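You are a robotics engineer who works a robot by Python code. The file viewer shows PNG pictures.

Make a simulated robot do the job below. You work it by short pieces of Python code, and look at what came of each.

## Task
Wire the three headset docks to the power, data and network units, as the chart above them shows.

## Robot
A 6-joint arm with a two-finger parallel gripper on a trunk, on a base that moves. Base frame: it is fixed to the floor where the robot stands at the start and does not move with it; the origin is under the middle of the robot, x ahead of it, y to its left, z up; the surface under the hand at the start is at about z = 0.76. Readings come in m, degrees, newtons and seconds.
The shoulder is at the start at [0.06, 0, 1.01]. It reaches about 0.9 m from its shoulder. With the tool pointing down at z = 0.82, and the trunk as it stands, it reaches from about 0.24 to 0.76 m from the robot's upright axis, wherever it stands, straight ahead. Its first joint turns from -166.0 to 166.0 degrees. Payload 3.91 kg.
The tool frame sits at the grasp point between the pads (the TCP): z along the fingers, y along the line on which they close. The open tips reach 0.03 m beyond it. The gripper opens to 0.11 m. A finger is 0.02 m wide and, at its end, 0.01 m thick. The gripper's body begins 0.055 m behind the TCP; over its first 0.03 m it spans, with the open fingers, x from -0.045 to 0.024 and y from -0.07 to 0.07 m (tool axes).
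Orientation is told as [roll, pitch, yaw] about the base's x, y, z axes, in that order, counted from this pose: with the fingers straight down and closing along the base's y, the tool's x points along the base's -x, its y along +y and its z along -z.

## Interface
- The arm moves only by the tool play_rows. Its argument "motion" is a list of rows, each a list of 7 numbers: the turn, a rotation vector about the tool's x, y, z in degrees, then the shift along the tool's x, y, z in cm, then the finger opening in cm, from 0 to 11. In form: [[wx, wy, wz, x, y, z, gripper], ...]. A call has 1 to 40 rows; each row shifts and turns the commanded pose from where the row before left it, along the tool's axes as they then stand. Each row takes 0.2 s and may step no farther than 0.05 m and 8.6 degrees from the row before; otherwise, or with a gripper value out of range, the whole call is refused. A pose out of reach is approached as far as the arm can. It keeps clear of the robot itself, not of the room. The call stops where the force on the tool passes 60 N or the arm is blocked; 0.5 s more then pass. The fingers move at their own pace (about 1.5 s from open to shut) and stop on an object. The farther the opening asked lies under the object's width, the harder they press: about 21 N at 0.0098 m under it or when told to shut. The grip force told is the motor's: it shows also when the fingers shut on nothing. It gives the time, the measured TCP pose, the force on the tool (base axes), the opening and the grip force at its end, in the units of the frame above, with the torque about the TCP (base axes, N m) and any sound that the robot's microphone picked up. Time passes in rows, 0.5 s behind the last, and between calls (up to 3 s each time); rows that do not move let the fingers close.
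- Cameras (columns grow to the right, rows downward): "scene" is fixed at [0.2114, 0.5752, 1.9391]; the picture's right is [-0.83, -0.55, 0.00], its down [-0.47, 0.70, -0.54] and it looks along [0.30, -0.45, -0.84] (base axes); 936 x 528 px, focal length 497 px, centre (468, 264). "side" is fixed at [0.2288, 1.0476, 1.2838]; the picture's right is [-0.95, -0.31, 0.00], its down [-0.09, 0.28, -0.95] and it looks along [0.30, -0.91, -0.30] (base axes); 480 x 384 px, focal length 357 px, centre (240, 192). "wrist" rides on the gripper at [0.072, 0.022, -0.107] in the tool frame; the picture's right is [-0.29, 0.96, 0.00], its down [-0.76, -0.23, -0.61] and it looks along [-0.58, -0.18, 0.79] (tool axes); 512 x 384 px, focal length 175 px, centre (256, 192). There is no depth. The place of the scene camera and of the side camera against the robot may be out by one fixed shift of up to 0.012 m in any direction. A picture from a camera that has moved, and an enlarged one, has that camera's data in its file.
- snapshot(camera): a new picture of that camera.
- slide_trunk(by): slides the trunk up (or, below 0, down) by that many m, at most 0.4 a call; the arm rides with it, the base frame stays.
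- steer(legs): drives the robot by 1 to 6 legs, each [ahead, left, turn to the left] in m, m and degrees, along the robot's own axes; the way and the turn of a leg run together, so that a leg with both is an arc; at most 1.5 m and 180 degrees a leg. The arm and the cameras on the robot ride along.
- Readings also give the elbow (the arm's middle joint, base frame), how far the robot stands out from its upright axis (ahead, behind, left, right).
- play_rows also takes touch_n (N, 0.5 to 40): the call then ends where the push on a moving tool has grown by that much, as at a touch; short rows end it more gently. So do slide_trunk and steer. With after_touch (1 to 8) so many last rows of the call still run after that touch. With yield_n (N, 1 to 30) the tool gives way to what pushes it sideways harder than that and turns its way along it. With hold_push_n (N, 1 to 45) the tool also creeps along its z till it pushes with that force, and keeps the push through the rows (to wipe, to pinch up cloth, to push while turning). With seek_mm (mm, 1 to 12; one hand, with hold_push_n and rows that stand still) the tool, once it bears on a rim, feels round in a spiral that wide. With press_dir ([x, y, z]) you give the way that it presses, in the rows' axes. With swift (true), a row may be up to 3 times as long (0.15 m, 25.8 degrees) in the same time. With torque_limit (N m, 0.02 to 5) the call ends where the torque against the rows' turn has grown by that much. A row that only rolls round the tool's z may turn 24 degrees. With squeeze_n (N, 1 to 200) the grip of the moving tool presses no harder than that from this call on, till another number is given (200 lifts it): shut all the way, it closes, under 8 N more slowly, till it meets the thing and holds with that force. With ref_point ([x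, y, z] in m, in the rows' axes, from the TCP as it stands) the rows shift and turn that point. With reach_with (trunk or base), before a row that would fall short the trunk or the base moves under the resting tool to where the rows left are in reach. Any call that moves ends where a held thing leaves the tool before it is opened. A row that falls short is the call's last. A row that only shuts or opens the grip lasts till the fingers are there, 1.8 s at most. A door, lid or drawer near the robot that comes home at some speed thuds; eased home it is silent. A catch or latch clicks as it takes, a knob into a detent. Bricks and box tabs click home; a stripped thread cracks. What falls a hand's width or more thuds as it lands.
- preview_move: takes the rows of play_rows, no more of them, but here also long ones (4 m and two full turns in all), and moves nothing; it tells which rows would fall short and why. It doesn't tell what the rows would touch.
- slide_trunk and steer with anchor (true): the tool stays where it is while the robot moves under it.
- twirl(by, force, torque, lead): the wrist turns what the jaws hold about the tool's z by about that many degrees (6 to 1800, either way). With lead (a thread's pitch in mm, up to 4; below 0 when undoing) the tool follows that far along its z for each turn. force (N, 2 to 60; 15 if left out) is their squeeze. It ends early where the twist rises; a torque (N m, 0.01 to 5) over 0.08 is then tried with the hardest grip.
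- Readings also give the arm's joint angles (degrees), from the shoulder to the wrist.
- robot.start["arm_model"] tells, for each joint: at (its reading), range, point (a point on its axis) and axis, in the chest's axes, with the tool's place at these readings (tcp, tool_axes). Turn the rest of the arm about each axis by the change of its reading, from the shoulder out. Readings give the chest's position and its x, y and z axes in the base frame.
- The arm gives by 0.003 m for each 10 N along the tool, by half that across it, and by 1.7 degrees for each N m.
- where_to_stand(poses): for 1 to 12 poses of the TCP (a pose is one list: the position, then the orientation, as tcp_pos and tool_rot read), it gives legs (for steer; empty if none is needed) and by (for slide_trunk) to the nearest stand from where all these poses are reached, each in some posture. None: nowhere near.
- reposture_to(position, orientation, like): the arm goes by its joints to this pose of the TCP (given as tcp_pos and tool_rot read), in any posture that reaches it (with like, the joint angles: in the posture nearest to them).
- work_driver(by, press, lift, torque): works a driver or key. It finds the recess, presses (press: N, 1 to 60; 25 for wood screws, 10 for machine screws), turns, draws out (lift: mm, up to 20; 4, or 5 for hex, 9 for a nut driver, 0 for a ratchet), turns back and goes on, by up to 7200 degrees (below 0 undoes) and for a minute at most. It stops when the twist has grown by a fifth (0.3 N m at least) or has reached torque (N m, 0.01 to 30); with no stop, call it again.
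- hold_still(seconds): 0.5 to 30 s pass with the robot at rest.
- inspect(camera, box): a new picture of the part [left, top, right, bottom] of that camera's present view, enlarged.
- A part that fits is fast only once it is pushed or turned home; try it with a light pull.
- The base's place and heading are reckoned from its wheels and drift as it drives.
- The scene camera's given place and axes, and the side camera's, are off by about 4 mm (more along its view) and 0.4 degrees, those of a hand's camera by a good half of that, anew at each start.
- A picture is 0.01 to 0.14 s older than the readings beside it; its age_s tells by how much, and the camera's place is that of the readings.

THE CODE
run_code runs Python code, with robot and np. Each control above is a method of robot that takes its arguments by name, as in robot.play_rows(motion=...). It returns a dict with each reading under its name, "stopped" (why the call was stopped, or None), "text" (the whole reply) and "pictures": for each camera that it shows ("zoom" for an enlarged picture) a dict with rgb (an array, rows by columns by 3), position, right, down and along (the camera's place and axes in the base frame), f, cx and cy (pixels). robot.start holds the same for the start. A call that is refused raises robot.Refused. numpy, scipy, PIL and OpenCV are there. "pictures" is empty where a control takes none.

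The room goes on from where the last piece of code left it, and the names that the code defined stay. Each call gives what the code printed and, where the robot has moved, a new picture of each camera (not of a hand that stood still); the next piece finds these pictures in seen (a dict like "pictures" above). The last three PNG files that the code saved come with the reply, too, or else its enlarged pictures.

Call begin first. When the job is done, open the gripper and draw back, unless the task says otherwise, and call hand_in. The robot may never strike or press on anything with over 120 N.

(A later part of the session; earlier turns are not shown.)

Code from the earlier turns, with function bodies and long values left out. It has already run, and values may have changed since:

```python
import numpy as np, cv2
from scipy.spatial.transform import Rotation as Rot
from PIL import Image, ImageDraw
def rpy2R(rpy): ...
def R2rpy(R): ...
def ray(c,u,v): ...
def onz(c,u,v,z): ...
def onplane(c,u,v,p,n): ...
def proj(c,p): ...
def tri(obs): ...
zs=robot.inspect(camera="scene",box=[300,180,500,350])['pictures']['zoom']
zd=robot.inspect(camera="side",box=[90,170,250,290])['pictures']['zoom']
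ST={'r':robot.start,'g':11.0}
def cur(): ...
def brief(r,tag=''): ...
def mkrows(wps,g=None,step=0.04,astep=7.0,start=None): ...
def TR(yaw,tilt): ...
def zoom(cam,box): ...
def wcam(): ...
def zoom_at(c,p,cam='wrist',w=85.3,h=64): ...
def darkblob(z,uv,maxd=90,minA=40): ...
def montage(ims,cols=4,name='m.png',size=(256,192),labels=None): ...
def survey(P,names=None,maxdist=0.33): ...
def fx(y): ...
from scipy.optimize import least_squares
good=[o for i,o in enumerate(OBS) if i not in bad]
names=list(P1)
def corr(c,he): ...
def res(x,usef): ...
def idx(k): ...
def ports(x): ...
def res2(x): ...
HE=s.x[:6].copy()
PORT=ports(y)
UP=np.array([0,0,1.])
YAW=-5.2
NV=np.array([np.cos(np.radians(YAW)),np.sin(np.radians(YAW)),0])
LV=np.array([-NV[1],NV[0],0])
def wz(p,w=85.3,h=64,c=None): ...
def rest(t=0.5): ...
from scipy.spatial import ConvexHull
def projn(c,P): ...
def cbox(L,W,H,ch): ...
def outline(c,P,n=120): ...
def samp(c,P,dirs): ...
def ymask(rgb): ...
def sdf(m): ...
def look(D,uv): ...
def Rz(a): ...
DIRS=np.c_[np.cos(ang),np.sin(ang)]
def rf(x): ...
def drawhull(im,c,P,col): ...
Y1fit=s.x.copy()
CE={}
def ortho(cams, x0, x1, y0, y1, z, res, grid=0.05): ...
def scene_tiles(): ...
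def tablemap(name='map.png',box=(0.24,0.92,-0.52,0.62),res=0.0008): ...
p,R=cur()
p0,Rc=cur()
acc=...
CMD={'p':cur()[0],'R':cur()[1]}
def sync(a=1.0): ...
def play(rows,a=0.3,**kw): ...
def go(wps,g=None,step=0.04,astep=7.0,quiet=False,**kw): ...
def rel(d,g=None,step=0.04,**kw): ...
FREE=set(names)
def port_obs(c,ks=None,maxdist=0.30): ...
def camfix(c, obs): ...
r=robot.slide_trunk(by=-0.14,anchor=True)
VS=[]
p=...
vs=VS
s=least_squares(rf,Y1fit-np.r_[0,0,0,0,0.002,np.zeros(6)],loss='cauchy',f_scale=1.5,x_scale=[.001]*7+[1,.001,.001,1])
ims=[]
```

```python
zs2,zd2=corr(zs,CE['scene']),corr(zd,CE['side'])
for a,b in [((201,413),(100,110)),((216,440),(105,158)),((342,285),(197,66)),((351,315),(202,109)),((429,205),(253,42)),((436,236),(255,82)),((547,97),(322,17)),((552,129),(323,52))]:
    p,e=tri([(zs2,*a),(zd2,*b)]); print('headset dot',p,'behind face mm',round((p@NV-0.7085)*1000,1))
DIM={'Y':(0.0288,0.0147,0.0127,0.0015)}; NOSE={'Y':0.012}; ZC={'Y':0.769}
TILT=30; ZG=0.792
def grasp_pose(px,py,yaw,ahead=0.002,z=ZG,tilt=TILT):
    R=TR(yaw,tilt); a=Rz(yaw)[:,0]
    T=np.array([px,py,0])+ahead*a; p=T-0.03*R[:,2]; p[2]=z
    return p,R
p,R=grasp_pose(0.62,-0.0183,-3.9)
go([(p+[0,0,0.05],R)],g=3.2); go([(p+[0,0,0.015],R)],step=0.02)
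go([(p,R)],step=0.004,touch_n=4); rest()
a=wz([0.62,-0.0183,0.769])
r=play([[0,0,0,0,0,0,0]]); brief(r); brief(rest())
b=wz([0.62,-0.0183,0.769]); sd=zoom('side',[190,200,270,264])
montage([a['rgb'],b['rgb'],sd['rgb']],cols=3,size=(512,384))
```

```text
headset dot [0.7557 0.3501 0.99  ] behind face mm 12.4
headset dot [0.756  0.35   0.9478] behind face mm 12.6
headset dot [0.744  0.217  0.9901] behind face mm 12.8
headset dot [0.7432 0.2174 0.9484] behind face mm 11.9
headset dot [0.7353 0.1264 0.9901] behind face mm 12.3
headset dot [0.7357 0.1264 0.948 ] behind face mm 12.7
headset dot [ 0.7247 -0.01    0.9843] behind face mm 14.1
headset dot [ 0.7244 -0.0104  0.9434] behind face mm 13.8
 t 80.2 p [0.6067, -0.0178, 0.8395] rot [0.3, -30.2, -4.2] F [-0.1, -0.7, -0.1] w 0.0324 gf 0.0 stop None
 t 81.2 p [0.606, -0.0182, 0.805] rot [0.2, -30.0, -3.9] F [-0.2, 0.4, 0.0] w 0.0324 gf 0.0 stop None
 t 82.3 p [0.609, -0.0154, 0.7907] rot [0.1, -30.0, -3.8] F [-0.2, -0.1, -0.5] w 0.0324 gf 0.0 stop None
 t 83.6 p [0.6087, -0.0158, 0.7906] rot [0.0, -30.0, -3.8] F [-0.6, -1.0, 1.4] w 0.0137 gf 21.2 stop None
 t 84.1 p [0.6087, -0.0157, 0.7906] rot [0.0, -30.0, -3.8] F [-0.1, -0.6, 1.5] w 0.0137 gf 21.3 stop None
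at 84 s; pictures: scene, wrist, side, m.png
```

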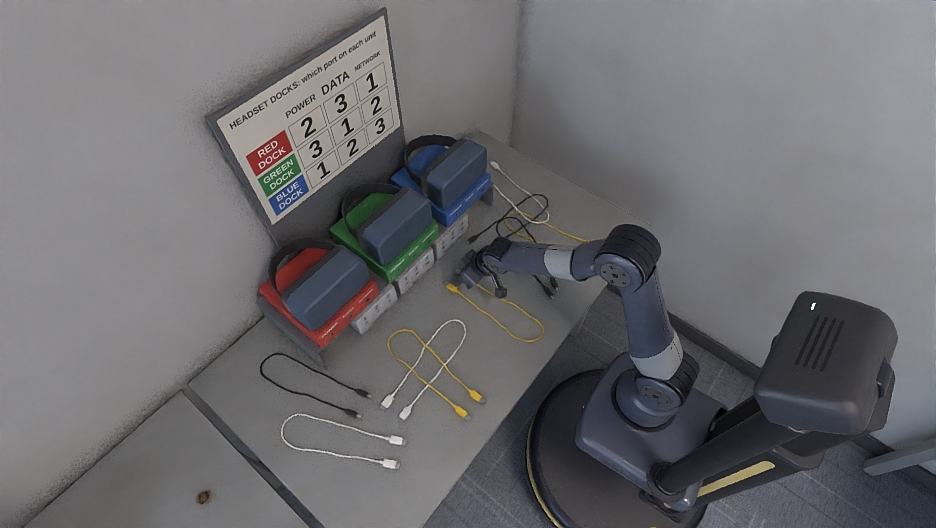

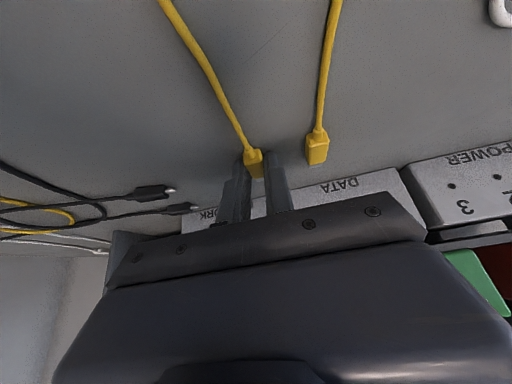

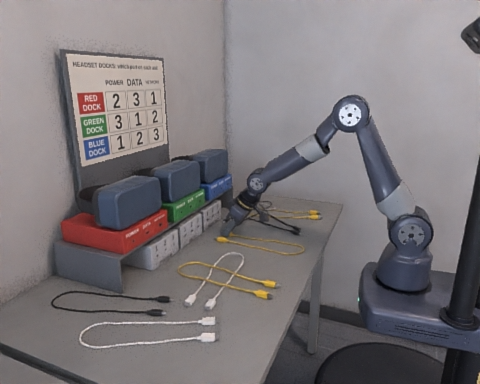

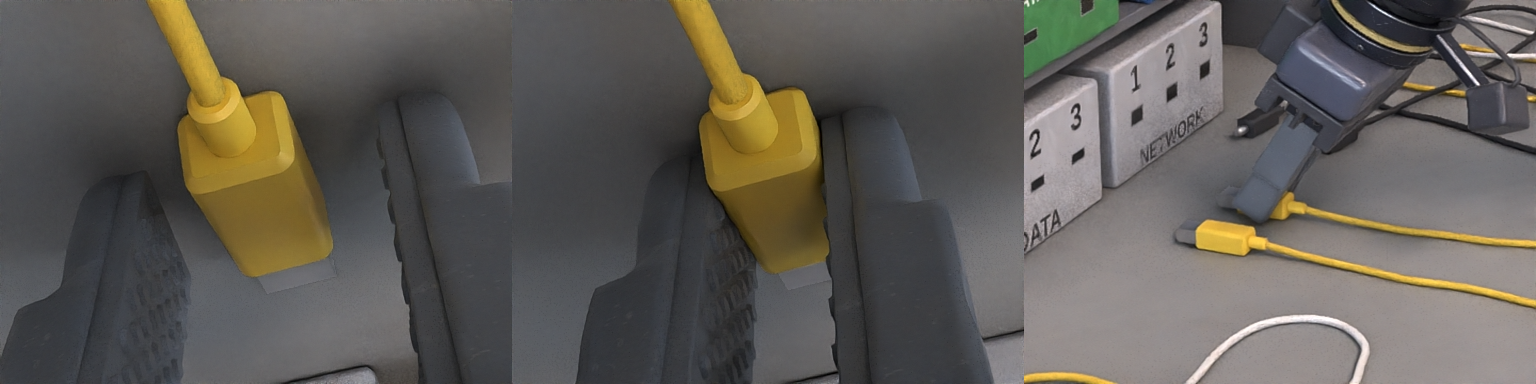

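```python
def totool(z):
    p,R=cur(); d=dict(z); d['position']=R.T@(z['position']-p)
    for k in ('right','down','along'): d[k]=R.T@z[k]
    return d
RT=TR(0,TILT)   # level frame: x along plug, y left, z up ; origin TCP
def tolevel(z):
    d=totool(z)
    for k in ('position','right','down','along'): d[k]=RT@d[k]
    return d
def handview():
    z=corr(zoom('wrist',[210,128,295.3,192]),HE); return tolevel(z)
def cyl(r,x0,x1,ch=0.0007,n=16):
    a=np.linspace(0,2*np.pi,n,endpoint=False)
    return np.vstack([np.c_[np.full(n,x),rr*np.cos(a),rr*np.sin(a)] for x,rr in ((x0,r-ch),(x0+ch,r),(x1,r))])
def pose6(x): return np.array(x[:3]),Rot.from_euler('xyz',x[3:6],degrees=True).as_matrix()
def place(P,x): t,R=pose6(x); return P@R.T+t
MASK={'Y':lambda rgb:((rgb[...,0].astype(float)+rgb[...,1])/2-rgb[...,2])>35}
def fit_hand(v,t,x0,sig=(0.003,0.001,0.001,3,3,2)):
    D=sdf(MASK[t](v['rgb'])); B=cbox(*DIM[t]); x0=np.array(x0,float); sig=np.array(sig)
    f=lambda x: np.r_[look(D,samp(v,place(B,x),DIRS)[0]),(x-x0)/sig*2]
    x=x0
    for fs in (6,2,1):
        s=least_squares(f,x,loss='cauchy',f_scale=fs,x_scale=[.001]*3+[1]*3); x=s.x
    return x,np.mean(np.abs(s.fun[:-6])<1.5)
NS={'Y':(0.0117,0.008)}
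def nosebox(t): return cbox(NOSE[t],*NS[t],0.0001)+[DIM[t][0]/2+NOSE[t]/2,0,0]
def overlay(v,t,x):
    im=Image.fromarray(v['rgb']); drawhull(im,v,place(cbox(*DIM[t]),x),(255,0,0)); drawhull(im,v,place(nosebox(t),x),(0,255,255)); return im
h0=handview(); x0=[0.011,0,0.769-0.7906,0,0,0]
xa,q=fit_hand(h0,'Y',x0); print(xa,q)
rel([0,0,0.03],step=0.01); rest()
h1=handview(); xb,q=fit_hand(h1,'Y',xa); print(xb,q)
sd=zoom('side',[195,195,275,259])
montage([overlay(h0,'Y',xa),overlay(h1,'Y',xb),sd['rgb']],cols=3,size=(512,384))
print(h0['position'],h1['position'])
```

```text
[ 0.0125  0.0001 -0.0226  0.1351 -1.9485  1.5539] 0.575
 t 85.3 p [0.6092, -0.0168, 0.8213] rot [0.2, -29.8, -3.8] F [-0.4, 0.1, 0.8] w 0.0137 gf 21.2 stop None
[ 0.011  -0.0016 -0.0227  6.0252 -2.3501 -9.4174] 0.375
[-0.1156  0.0207  0.0585] [-0.1151  0.0215  0.0576]
at 86 s; pictures: scene, wrist, side, m.png
```

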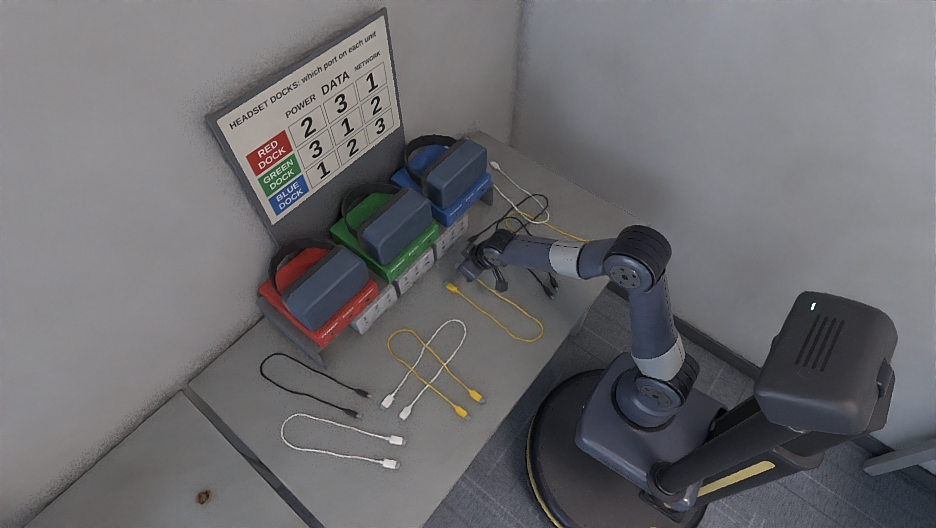

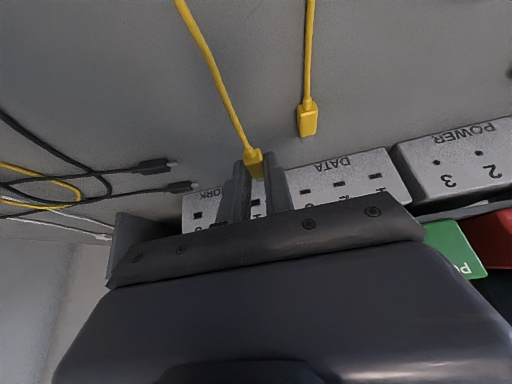

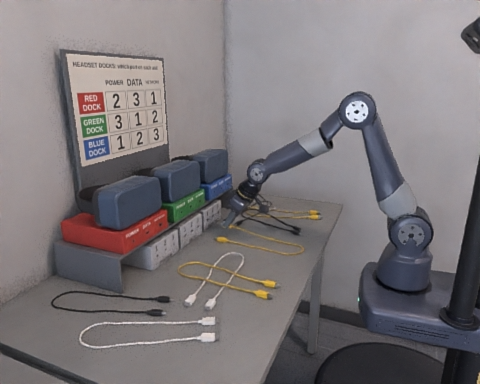

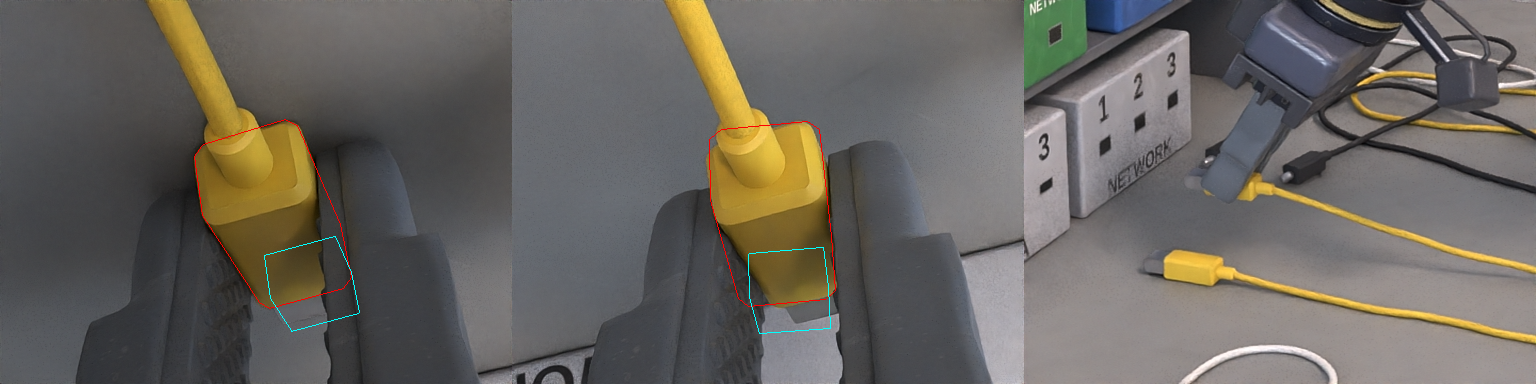

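```python
cs=[]
for o in good:
    c=corr(o['c'],HE); cs.append(np.r_[o['R'].T@(c['position']-o['p']),o['R'].T@c['right'],o['R'].T@c['down'],o['R'].T@c['along']])
cs=np.unique(np.round(cs,6),axis=0); m=cs.mean(0); print(m,cs.std(0))
B=m[3:].reshape(3,3).T; U,_,Vt=np.linalg.svd(B); B=U@Vt
CAMT={'position':m[:3],'right':B[:,0],'down':B[:,1],'along':B[:,2]}
def tolevel(z):
    d=dict(z)
    for k in CAMT: d[k]=RT@CAMT[k]
    return d
def tcp_from_cam(c):
    Bw=np.array([c['right'],c['down'],c['along']]).T; R=Bw@B.T; return c['position']-R@CAMT['position'],R
def fingerpoly(v,w):
    P=np.array([[x,y,z] for x in (-0.0105,0.0105) for y in (w/2-0.0003,w/2+0.012) for z in (-0.03,0.030)])@RT.T
    uv=projn(v,P); return uv[ConvexHull(uv).vertices].astype(np.float32)
def fit_hand(v,t,x0,sig=(0.003,0.0005,0.0007,0.7,2,0.5),w=None):
    D=sdf(MASK[t](v['rgb'])); Bx=cbox(*DIM[t]); x0=np.array(x0,float); sig=np.array(sig); x=x0
    poly=fingerpoly(v,w or ST['r']['gripper_width'])
    for fs in (6,2,1):
        uv=samp(v,place(Bx,x),DIRS)[0]
        ok=np.array([cv2.pointPolygonTest(poly,(float(a),float(b)),True)<-4 for a,b in uv])
        bo=projn(v,place(cyl(0.0036,-DIM[t][0]/2-0.03,-DIM[t][0]/2),x)); bo=bo[ConvexHull(bo).vertices].astype(np.float32)
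        ok&=np.array([cv2.pointPolygonTest(bo,(float(a),float(b)),True)<-3 for a,b in uv])
        f=lambda x: np.r_[look(D,samp(v,place(Bx,x),DIRS[ok])[0]),(x-x0)/sig*1.5]
        s=least_squares(lambda x:np.r_[(lambda e:np.sign(e)*fs*np.sqrt(np.log1p((e/fs)**2)))(f(x)[:-6]),(x-x0)/sig*2],x,x_scale=[.001]*3+[1]*3); x=s.x
    return x,np.mean(np.abs(f(x)[:-6])<1.5)
h0,h1=tolevel(h0),tolevel(h1)
x0=[0.012,0,-0.022,0,0,0]
xa,q=fit_hand(h0,'Y',x0); print(xa,q); xb,q=fit_hand(h1,'Y',x0); print(xb,q)
def overlay(v,t,x):
    im=Image.fromarray(v['rgb']); drawhull(im,v,place(cbox(*DIM[t]),x),(255,0,0)); drawhull(im,v,place(nosebox(t),x),(0,255,255)); return im
ims=[overlay(h0,'Y',xa),overlay(h1,'Y',xb)]
ImageDraw.Draw(ims[0]).polygon([tuple(q) for q in fingerpoly(h0,0.0137)],outline=(0,255,0))
montage(ims,cols=2,size=(768,576))
```

```text
[ 0.0709  0.0212 -0.1075 -0.2887  0.9574 -0.0015 -0.758  -0.2296 -0.6105 -0.5848 -0.1751  0.792 ] [0.0008 0.0007 0.0011 0.0009 0.0003 0.0012 0.001  0.0009 0.0013 0.0014 0.001  0.001 ]
[ 0.0117  0.0004 -0.0223 -0.1309 -0.6696  0.4952] 0.6896551724137931
[ 0.0116  0.0005 -0.0222 -0.1586 -0.7816  0.5218] 0.8305084745762712
at 86 s; pictures: m.png
```

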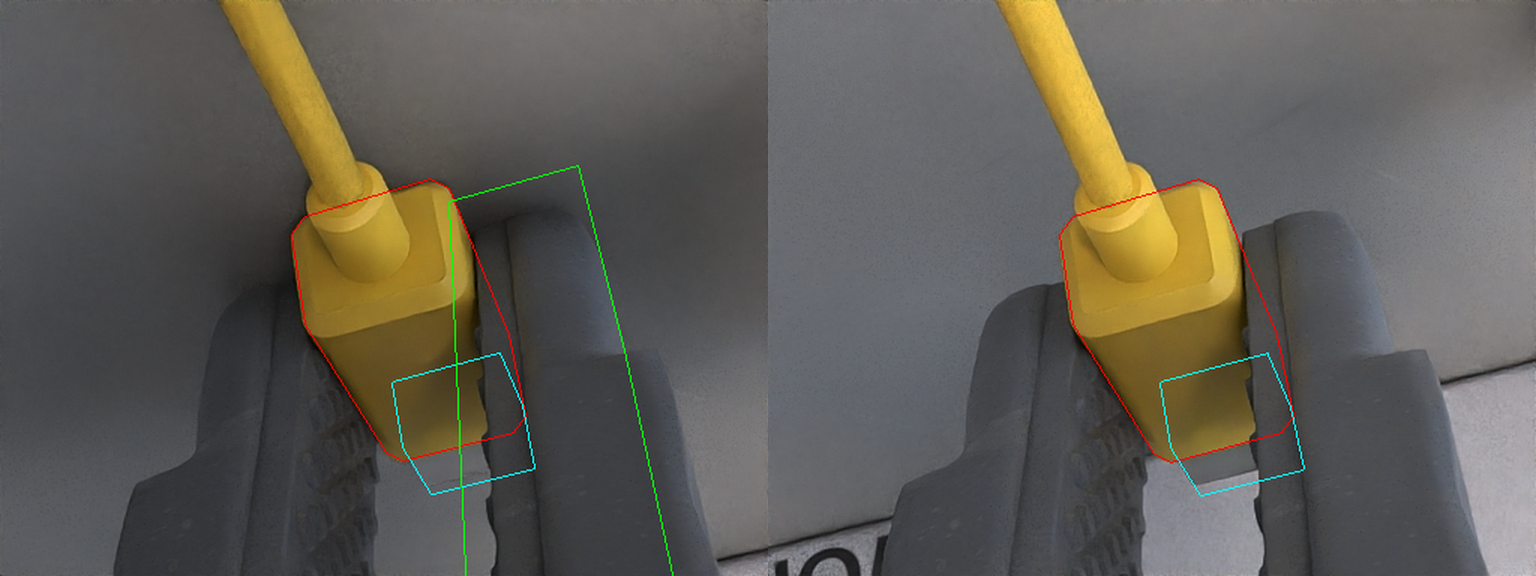

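```python
def fingerpoly(v,w):
    P=np.array([[x,y,z] for x in (-0.009,0.009) for y in (w/2+0.0008,w/2+0.012) for z in (-0.03,0.028)])@RT.T
    uv=projn(v,P); return uv[ConvexHull(uv).vertices].astype(np.float32)
H={'t':'Y','x':xb}
def tiplevel(): return place(np.array([[DIM[H['t']][0]/2+NOSE[H['t']],0,0]]),H['x'])[0]
def port_pose(k,d,off=(0,0)):
    x=np.array(H['x']); pit=x[4] if abs(x[4])>1.5 else 0
    Rp=Rot.from_euler('xyz',[0,pit,0],degrees=True).as_matrix()
    Rl=Rz(YAW)@Rp.T
    return PORT[k]-d*NV+off[0]*LV+off[1]*UP-Rl@tiplevel(),Rl@RT
def tip_err(k,useports=True,verbose=True):
    c=corr(wcam(),HE); ob=port_obs(c,maxdist=0.24) if useports else []
    if ob: p,R=tcp_from_cam(corr(c,camfix(c,ob)))
    else:
        p,R=tcp_from_cam(c); p=0.65*p+0.35*cur()[0]
    tip=p+R@RT.T@tiplevel(); e=tip-PORT[k]; e=np.array([e@NV,e@LV,e[2]])
    if verbose:
        t2=cur()[0]+cur()[1]@RT.T@tiplevel()-PORT[k]
        print(' tip-port mm (in,left,up)',np.round(e*1000,1),'ports',[o[0] for o in ob],'by tcp',np.round(np.array([t2@NV,t2@LV,t2[2]])*1000,1))
    return e
p,R=port_pose('N2',0.04); go([(p+[0,0,0.01],R)],step=0.02)
p,R=port_pose('N2',0.015); go([(p,R)],step=0.01); rest()
e=tip_err('N2')
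h=handview(); x,q=fit_hand(h,'Y',x0); print(x,q)
sd=zoom('side',[180,180,260,244])
montage([overlay(h,'Y',x),sd['rgb']],cols=2,size=(640,480))
```

```text
t 87.1 p [0.6263, -0.0831, 0.8333] rot [0.0, -29.9, -5.0] F [0.5, 0.0, 0.6] w 0.0137 gf 20.8 stop None
 t 88.0 p [0.6519, -0.0862, 0.8215] rot [0.0, -29.9, -5.0] F [0.2, -0.4, 0.7] w 0.0137 gf 21.7 stop None
 tip-port mm (in,left,up) [-14.7  -1.   -0.3] ports ['D3', 'N1', 'D2'] by tcp [-14.   -1.1  -0.1]
[ 0.0117  0.0005 -0.0223 -0.1194 -0.6696  0.565 ] 0.7619047619047619
at 89 s; pictures: scene, wrist, side, m.png
```

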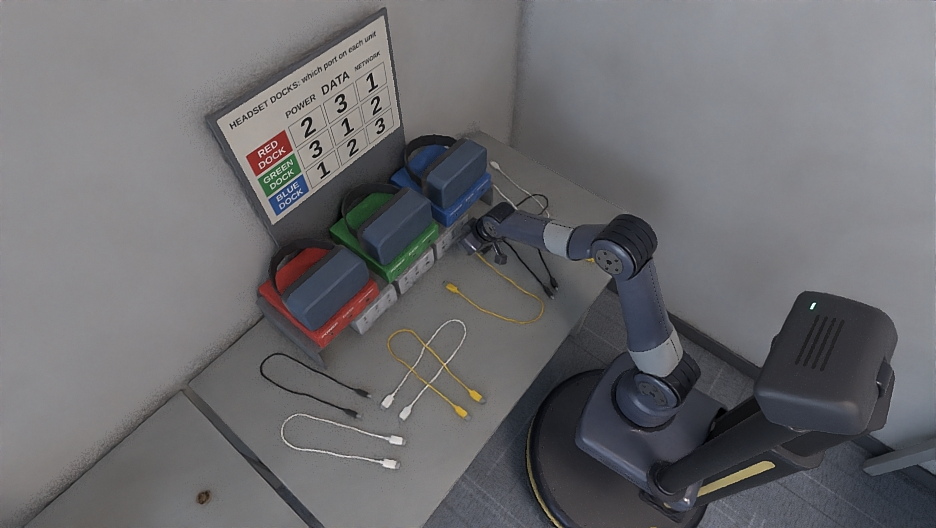

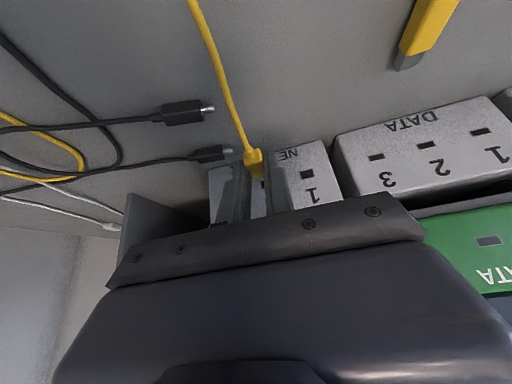

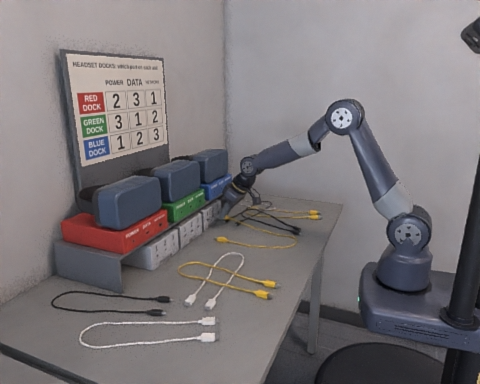

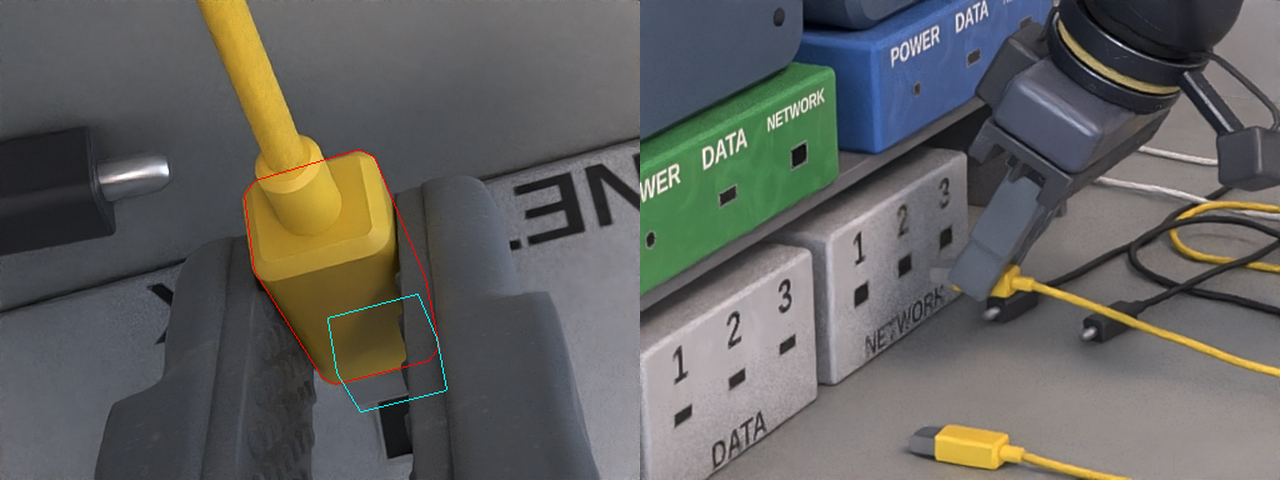

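```python
def fl(r): F=np.array(r['force']); return np.round([F@NV,F@LV,F[2]],1)
def sounds(r): return [l for l in r['text'].split('\n') if any(w in l.lower() for w in ('sound','click','heard','thud','snap'))]
rel(0.011*NV-e[1]*LV-e[2]*UP,step=0.004); rest(); e=tip_err('N2')
if max(abs(e[1]),abs(e[2]))>0.0005:
    rel(-e[1]*LV-e[2]*UP); rest(); e=tip_err('N2')
for i in range(9):
    r=rel(0.002*NV,step=0.001,quiet=True); print(i,fl(r),r['moment'],sounds(r)); e=tip_err('N2')
    if fl(r)[0]<-6: break
h=handview(); x,q=fit_hand(h,'Y',x0); print(x,q)
sd=zoom('side',[180,180,260,244])
montage([overlay(h,'Y',x),sd['rgb']],cols=2,size=(640,480))
```

```text
t 89.7 p [0.66, -0.0855, 0.8223] rot [0.0, -29.9, -5.0] F [-0.4, 0.9, 0.0] w 0.0137 gf 20.7 stop None
 tip-port mm (in,left,up) [-5.2  0.3  0.9] ports ['D3', 'N1', 'D2'] by tcp [-5.8  0.6  0.4]
 t 90.7 p [0.6611, -0.0867, 0.8213] rot [0.0, -29.9, -5.0] F [1.1, 0.0, 0.2] w 0.0137 gf 21.0 stop None
 tip-port mm (in,left,up) [-5.4 -0.1 -0. ] ports ['D3', 'N1', 'D2'] by tcp [-4.6 -0.4 -0.6]
0 [0.7 1.3 0.8] [0.02, -0.01, 0.02] []
 tip-port mm (in,left,up) [-3.5 -0.1 -0.3] ports ['D3', 'N1', 'D2'] by tcp [-3.8 -0.1  0.2]
1 [0.3 0.  0.3] [-0.01, 0.0, -0.03] []
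 tip-port mm (in,left,up) [-0.4  0.1  0.1] ports ['D3', 'N1', 'D2'] by tcp [ 1.1 -0.9  0.5]
2 [-0.3  0.3 -0.6] [-0.01, 0.0, -0.03] []
 tip-port mm (in,left,up) [0.2 0.2 0.2] ports ['D3', 'N1', 'D2'] by tcp [ 0.2  0.2 -0.6]
3 [-1.1  0.7  2. ] [0.0, -0.04, 0.03] []
 tip-port mm (in,left,up) [2.8 0.3 0.3] ports ['D3', 'N1', 'D2'] by tcp [ 2.1 -0.9  0.9]
4 [-2.8  0.3 -0.2] [0.04, 0.08, 0.02] []
 tip-port mm (in,left,up) [3.2 0.2 0.6] ports ['D3', 'N1', 'D2'] by tcp [ 3.5 -1.3  1.3]
5 [-3.7  1.4 -0.2] [0.06, 0.06, 0.07] []
 tip-port mm (in,left,up) [ 6.9  0.7 -0.1] ports ['D3', 'N1', 'N3', 'D2'] by tcp [6.2 0.2 1. ]
6 [-6.   3.3  0.4] [0.09, 0.12, 0.14] []
 tip-port mm (in,left,up) [7.6 0.5 0.1] ports ['D3', 'N1', 'N3', 'D2'] by tcp [7.6 0.3 1.2]
7 [-8.8  0.3 -0.3] [0.07, 0.21, -0.02] []
 tip-port mm (in,left,up) [8.7 0.4 0.3] ports ['D3', 'N1', 'N3', 'D2'] by tcp [8.2 0.7 1.1]
[ 0.0115  0.0005 -0.0222 -0.0489 -0.7496  0.4228] 0.65625
at 98 s; pictures: scene, wrist, side, m.png
```

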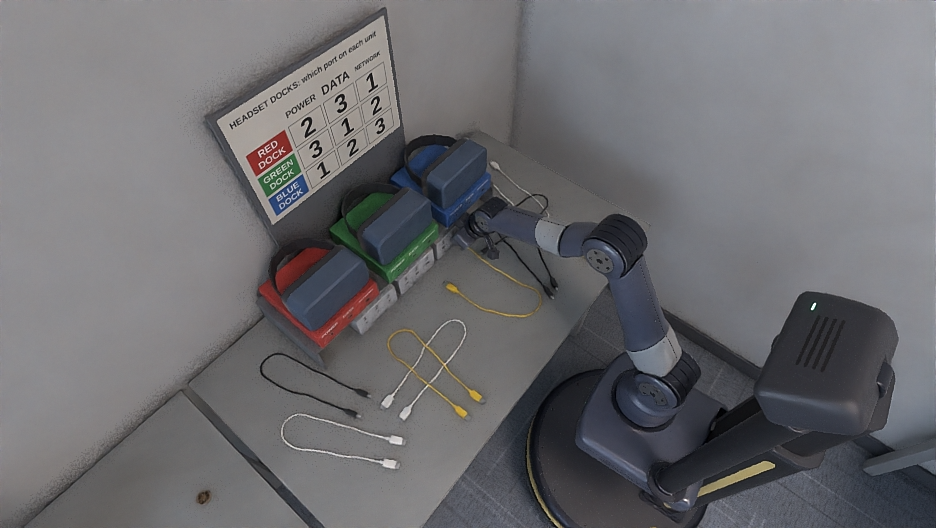

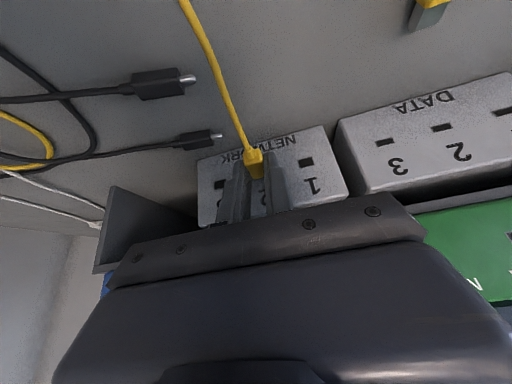

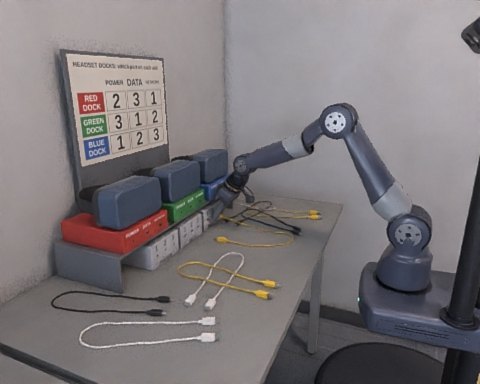

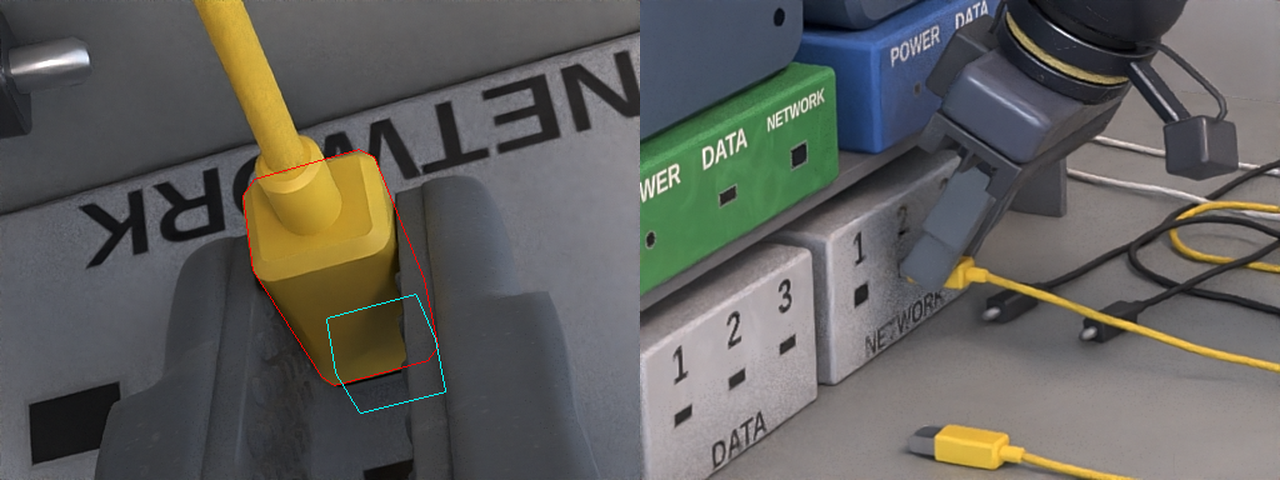

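```python
for i in range(8):
    r=rel(0.001*NV,step=0.001,quiet=True); print(i,fl(r),r['moment'],sounds(r)); e=tip_err('N2')
    if fl(r)[0]<-17: break
print(r['text'])
h=handview(); x,q=fit_hand(h,'Y',x0); print(x,q)
sd=zoom('side',[180,180,260,244])
montage([overlay(h,'Y',x),sd['rgb']],cols=2,size=(640,480))
```

```text
0 [-10.8  -1.4  -0.5] [0.01, 0.3, -0.09] []
 tip-port mm (in,left,up) [9.2 0.3 0.4] ports ['D3', 'N1', 'N3', 'D2'] by tcp [ 8.3 -0.1  1.3]
1 [-11.1  -1.2  -0.2] [0.03, 0.3, -0.06] []
 tip-port mm (in,left,up) [9.3 0.4 0.4] ports ['D3', 'N1', 'N3', 'D2'] by tcp [ 8.6 -0.1  1.4]
2 [-8.2  0.9 -0.2] [0.03, 0.2, 0.0] ['heard: snap']
 tip-port mm (in,left,up) [11.3  0.4  0.5] ports ['D3', 'N1', 'N3', 'D2'] by tcp [10.4  1.1  1.3]
3 [-8.3 -0.2  0.4] [0.02, 0.16, -0.04] []
 tip-port mm (in,left,up) [12.3  0.4  0.5] ports ['D3', 'N1', 'N3', 'D2'] by tcp [12.1  0.5  1.2]
4 [-8.1  0.4 -0.7] [-0.01, 0.24, 0.01] []
 tip-port mm (in,left,up) [12.4  0.4  0.5] ports ['D3', 'N1', 'N3', 'D2'] by tcp [12.2  0.5  1.2]
5 [-8.2  0.6 -1.9] [0.02, 0.24, 0.05] []
 tip-port mm (in,left,up) [12.4  0.3  0.5] ports ['D3', 'N1', 'N3'] by tcp [12.2  0.5  1.2]
6 [-9.9  1.2 -0.6] [0.07, 0.25, 0.03] []
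 tip-port mm (in,left,up) [12.8  0.4  0.5] ports ['D3', 'N1', 'N3', 'D2'] by tcp [12.4  0.1  0.2]
7 [-14.    1.6   0. ] [0.09, 0.31, 0.03] []
 tip-port mm (in,left,up) [12.8  0.4  0.5] ports ['D3', 'N1', 'N3', 'D2'] by tcp [12.5  0.1  0.1]
time: 102.8
tcp_pos: [0.6784, -0.0879, 0.8225]
tool_rot: [0.1, -29.1, -4.9]
force: [-13.8, 2.9, 0.0]
moment: [0.09, 0.31, 0.03]
gripper_width: 0.0137
grip_force: 21.4
joint angles: [8.7, 43.0, 0.0, 69.3, 3.1, 38.8, -5.7]
elbow: [0.2848, -0.031, 1.1579]
joints allow a turn about the tool's z of: [170.0, -160.0]
trunk travel left (down, up): [-0.31, 0.28]
robot x, y, heading: [-0.0056, 0.0014, 0.2]
stands out: [0.703, 0.296, 0.296, 0.296]
chest position: [0.0005, 0.0003, 0.8705]
chest axes: [[1.0, 0.0001, 0.0], [-0.0001, 1.0, -0.0005], [0.0, 0.0005, 1.0]]
[ 0.0115  0.0005 -0.0222 -0.0324 -0.5223  0.3537] 0.6875
at 103 s; pictures: scene, wrist, side, m.png
```

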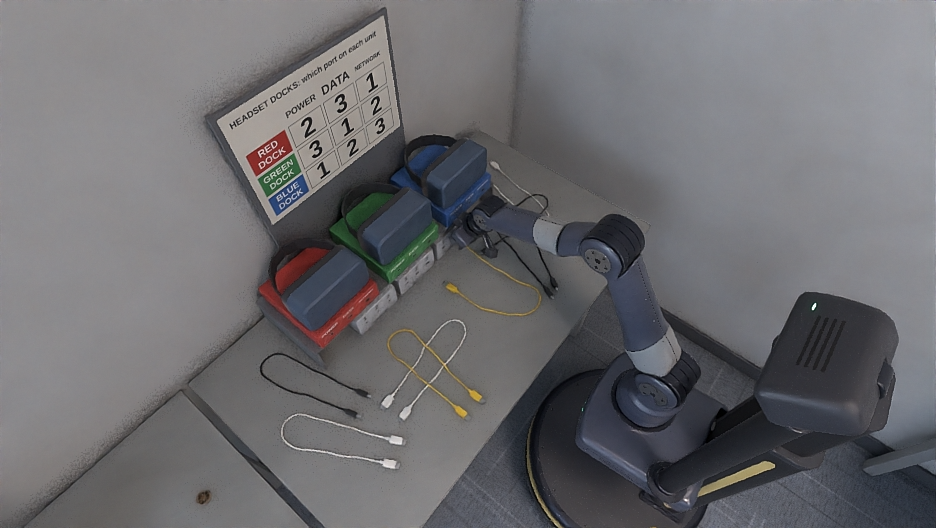

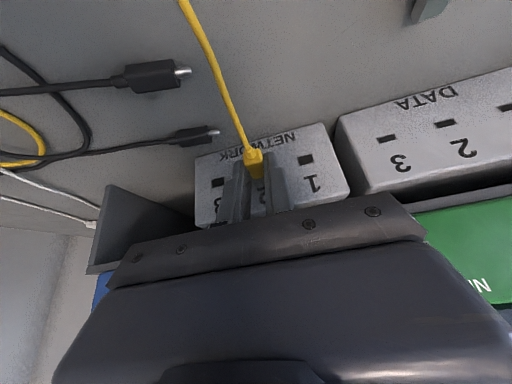

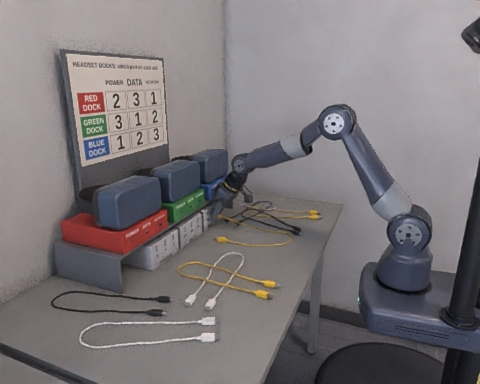

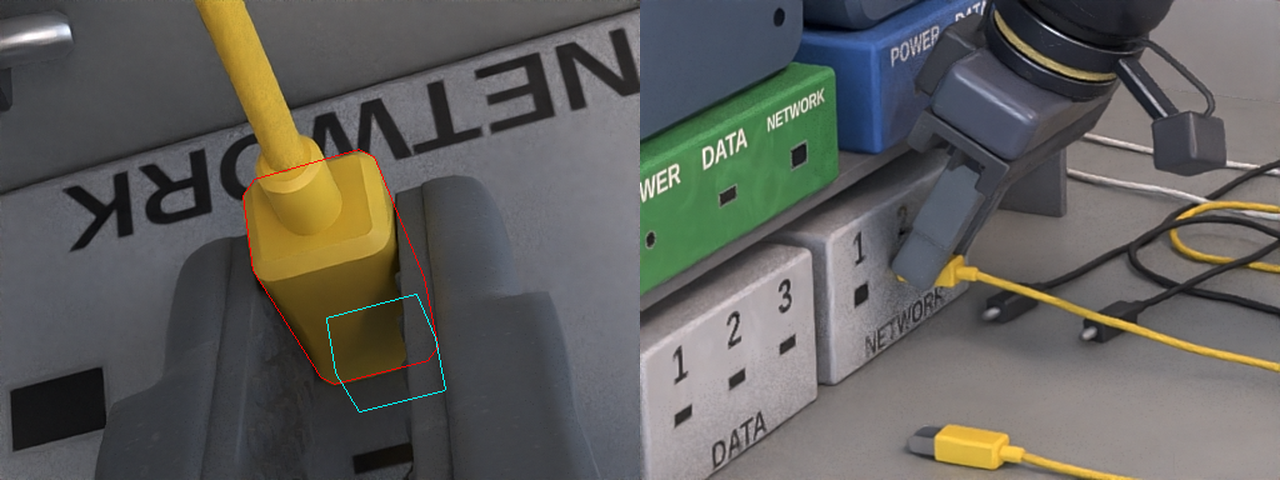

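```python
for i in range(8):
    r=rel(-0.001*NV,step=0.001,quiet=True); print(i,fl(r),sounds(r)); e=tip_err('N2')
    if fl(r)[0]>2.5: break
r=rel(0.001*NV,quiet=True); print(fl(r))
r=play([[0,0,0,0,0,0,2.4]]); brief(r)
r=go([(CMD['p']-0.03*CMD['R'][:,2],CMD['R'])],step=0.01)
r=rel(-0.04*NV+0.03*UP)
rest()
a=wz(PORT['N2']-0.015*NV); sd=zoom('side',[180,180,260,244])
montage([a['rgb'],sd['rgb']],cols=2,size=(640,480))
FREE.discard('N2')
```

```text
0 [-10.5   3.5   0.2] []
 tip-port mm (in,left,up) [12.8  0.3  0.5] ports ['D3', 'N1', 'N3', 'D2'] by tcp [12.4  0.1  0.1]
1 [-9.9  2.8  0.3] []
 tip-port mm (in,left,up) [12.8  0.3  0.5] ports ['D3', 'N1', 'N3', 'D2'] by tcp [12.5  0.1  0.1]
2 [-6.9  1.7  0.3] []
 tip-port mm (in,left,up) [12.9  0.3  0.5] ports ['D3', 'N1', 'N3', 'D2'] by tcp [12.5  0.1  0.1]
3 [-6.5 -0.7  0. ] []
 tip-port mm (in,left,up) [12.9  0.3  0.5] ports ['D3', 'N1', 'N3', 'D2'] by tcp [12.4  0.   0.1]
4 [-3.   0.9 -3.1] []
 tip-port mm (in,left,up) [12.8  0.3  0.5] ports ['D3', 'N1', 'N3', 'D2'] by tcp [12.5 -0.   0.2]
5 [-3.2 -0.6 -1.4] []
 tip-port mm (in,left,up) [12.8  0.3  0.6] ports ['D3', 'N1', 'N3', 'D2'] by tcp [12.5  0.1  0.2]
6 [-1.5  0.6 -1.1] []
 tip-port mm (in,left,up) [12.8  0.3  0.6] ports ['D3', 'N1', 'N3', 'D2'] by tcp [12.4 -0.1  0.2]
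7 [ 2.1 -2.1 -0.8] []
 tip-port mm (in,left,up) [12.8  0.3  0.6] ports ['D3', 'N1', 'N3', 'D2'] by tcp [12.4 -0.1  0.2]
[-0.9  1.2 -0.1]
 t 108.1 p [0.678, -0.088, 0.8223] rot [0.0, -30.0, -5.3] F [-0.7, -0.4, -0.2] w 0.0239 gf 0.1 stop None
 t 109.2 p [0.662, -0.085, 0.8498] rot [-0.1, -30.0, -5.3] F [0.3, -0.4, -0.3] w 0.0239 gf 0.1 stop None
 t 110.0 p [0.6229, -0.0836, 0.8793] rot [0.0, -30.0, -5.3] F [0.0, 0.1, -0.7] w 0.0239 gf 0.0 stop None
at 110 s; pictures: scene, wrist, side, m.png
```

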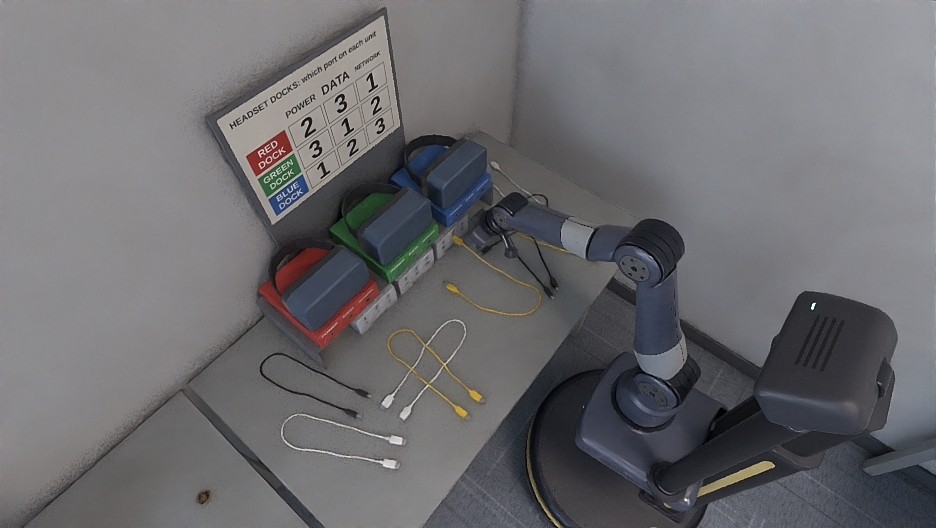

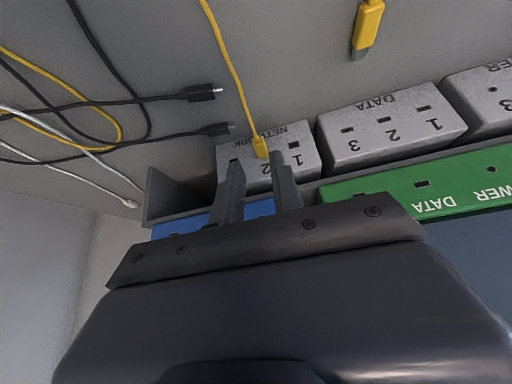

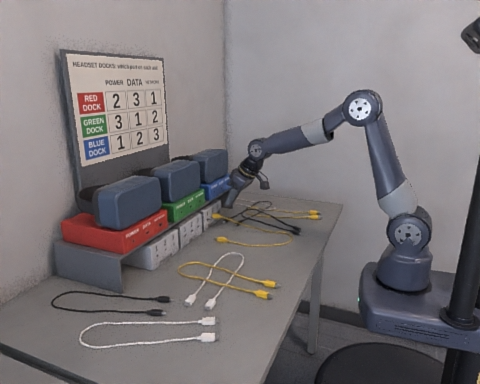

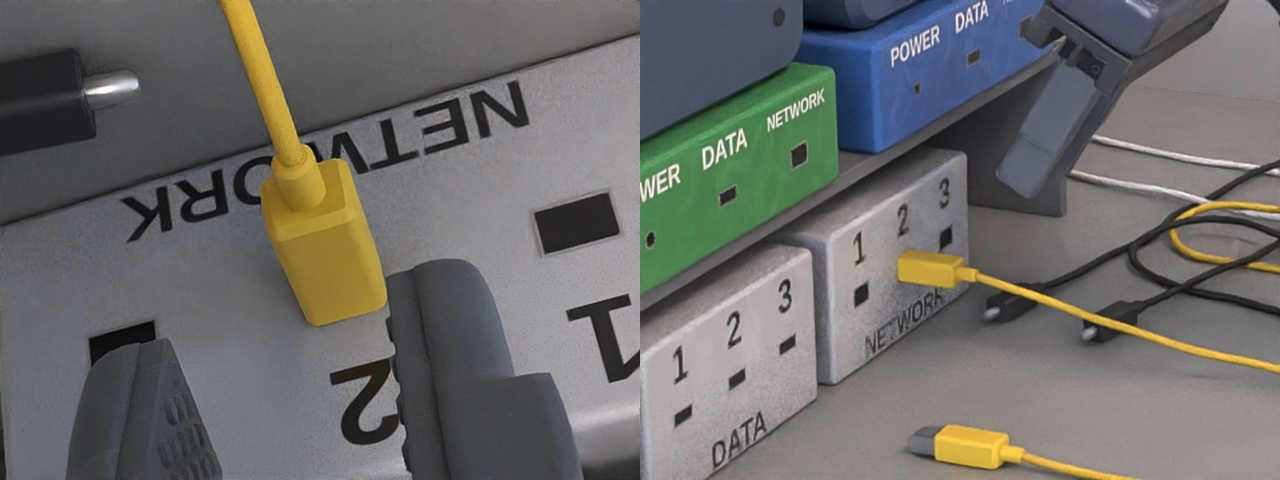

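```python
DONE={'N2':'Y1a'}
VK=[]
K3a=np.array([0.405,-0.138,0.767]);K3b=np.array([0.402,-0.104,0.767]);K2a=np.array([0.617,-0.125,0.767])
for pose in [([0.45,-0.12,0.86],TR(0,0)),([0.42,-0.12,0.85],TR(70,20)),([0.41,-0.125,0.85],TR(135,25))]:
    rows=mkrows([pose],start=(CMD['p'],CMD['R'])); print(robot.preview_move(motion=rows)['text'])
    r=go([pose],g=8); rest(); print(r['joint angles']); c=corr(wcam(),HE)
    for i,p in enumerate((K3a,K3b)): VK.append((corr(zoom_at(c,p),HE),i))
montage([v['rgb'] for v,_ in VK],cols=3,size=(512,384))
```

```text
every row is in reach
 t 112.6 p [0.452, -0.1191, 0.8581] rot [-0.1, -0.1, 0.1] F [-0.1, -0.4, -0.9] w 0.0795 gf 0.1 stop None
[16.9, 22.1, 0.0, 90.3, -0.1, 67.4, -17.0]
every row is in reach
 t 115.7 p [0.4188, -0.1215, 0.8485] rot [-0.1, -20.1, 70.1] F [0.6, 0.4, 0.1] w 0.0795 gf 0.1 stop None
[29.3, 20.3, 0.0, 96.9, 21.7, 67.6, -108.6]
every row is in reach
 t 118.7 p [0.4107, -0.1261, 0.8512] rot [0.2, -25.1, 135.2] F [0.3, -0.2, -0.2] w 0.0795 gf 0.1 stop None
[24.3, 30.2, 0.0, 83.6, 8.4, 89.8, -161.2]
at 119 s; pictures: scene, wrist, side, m.png
```

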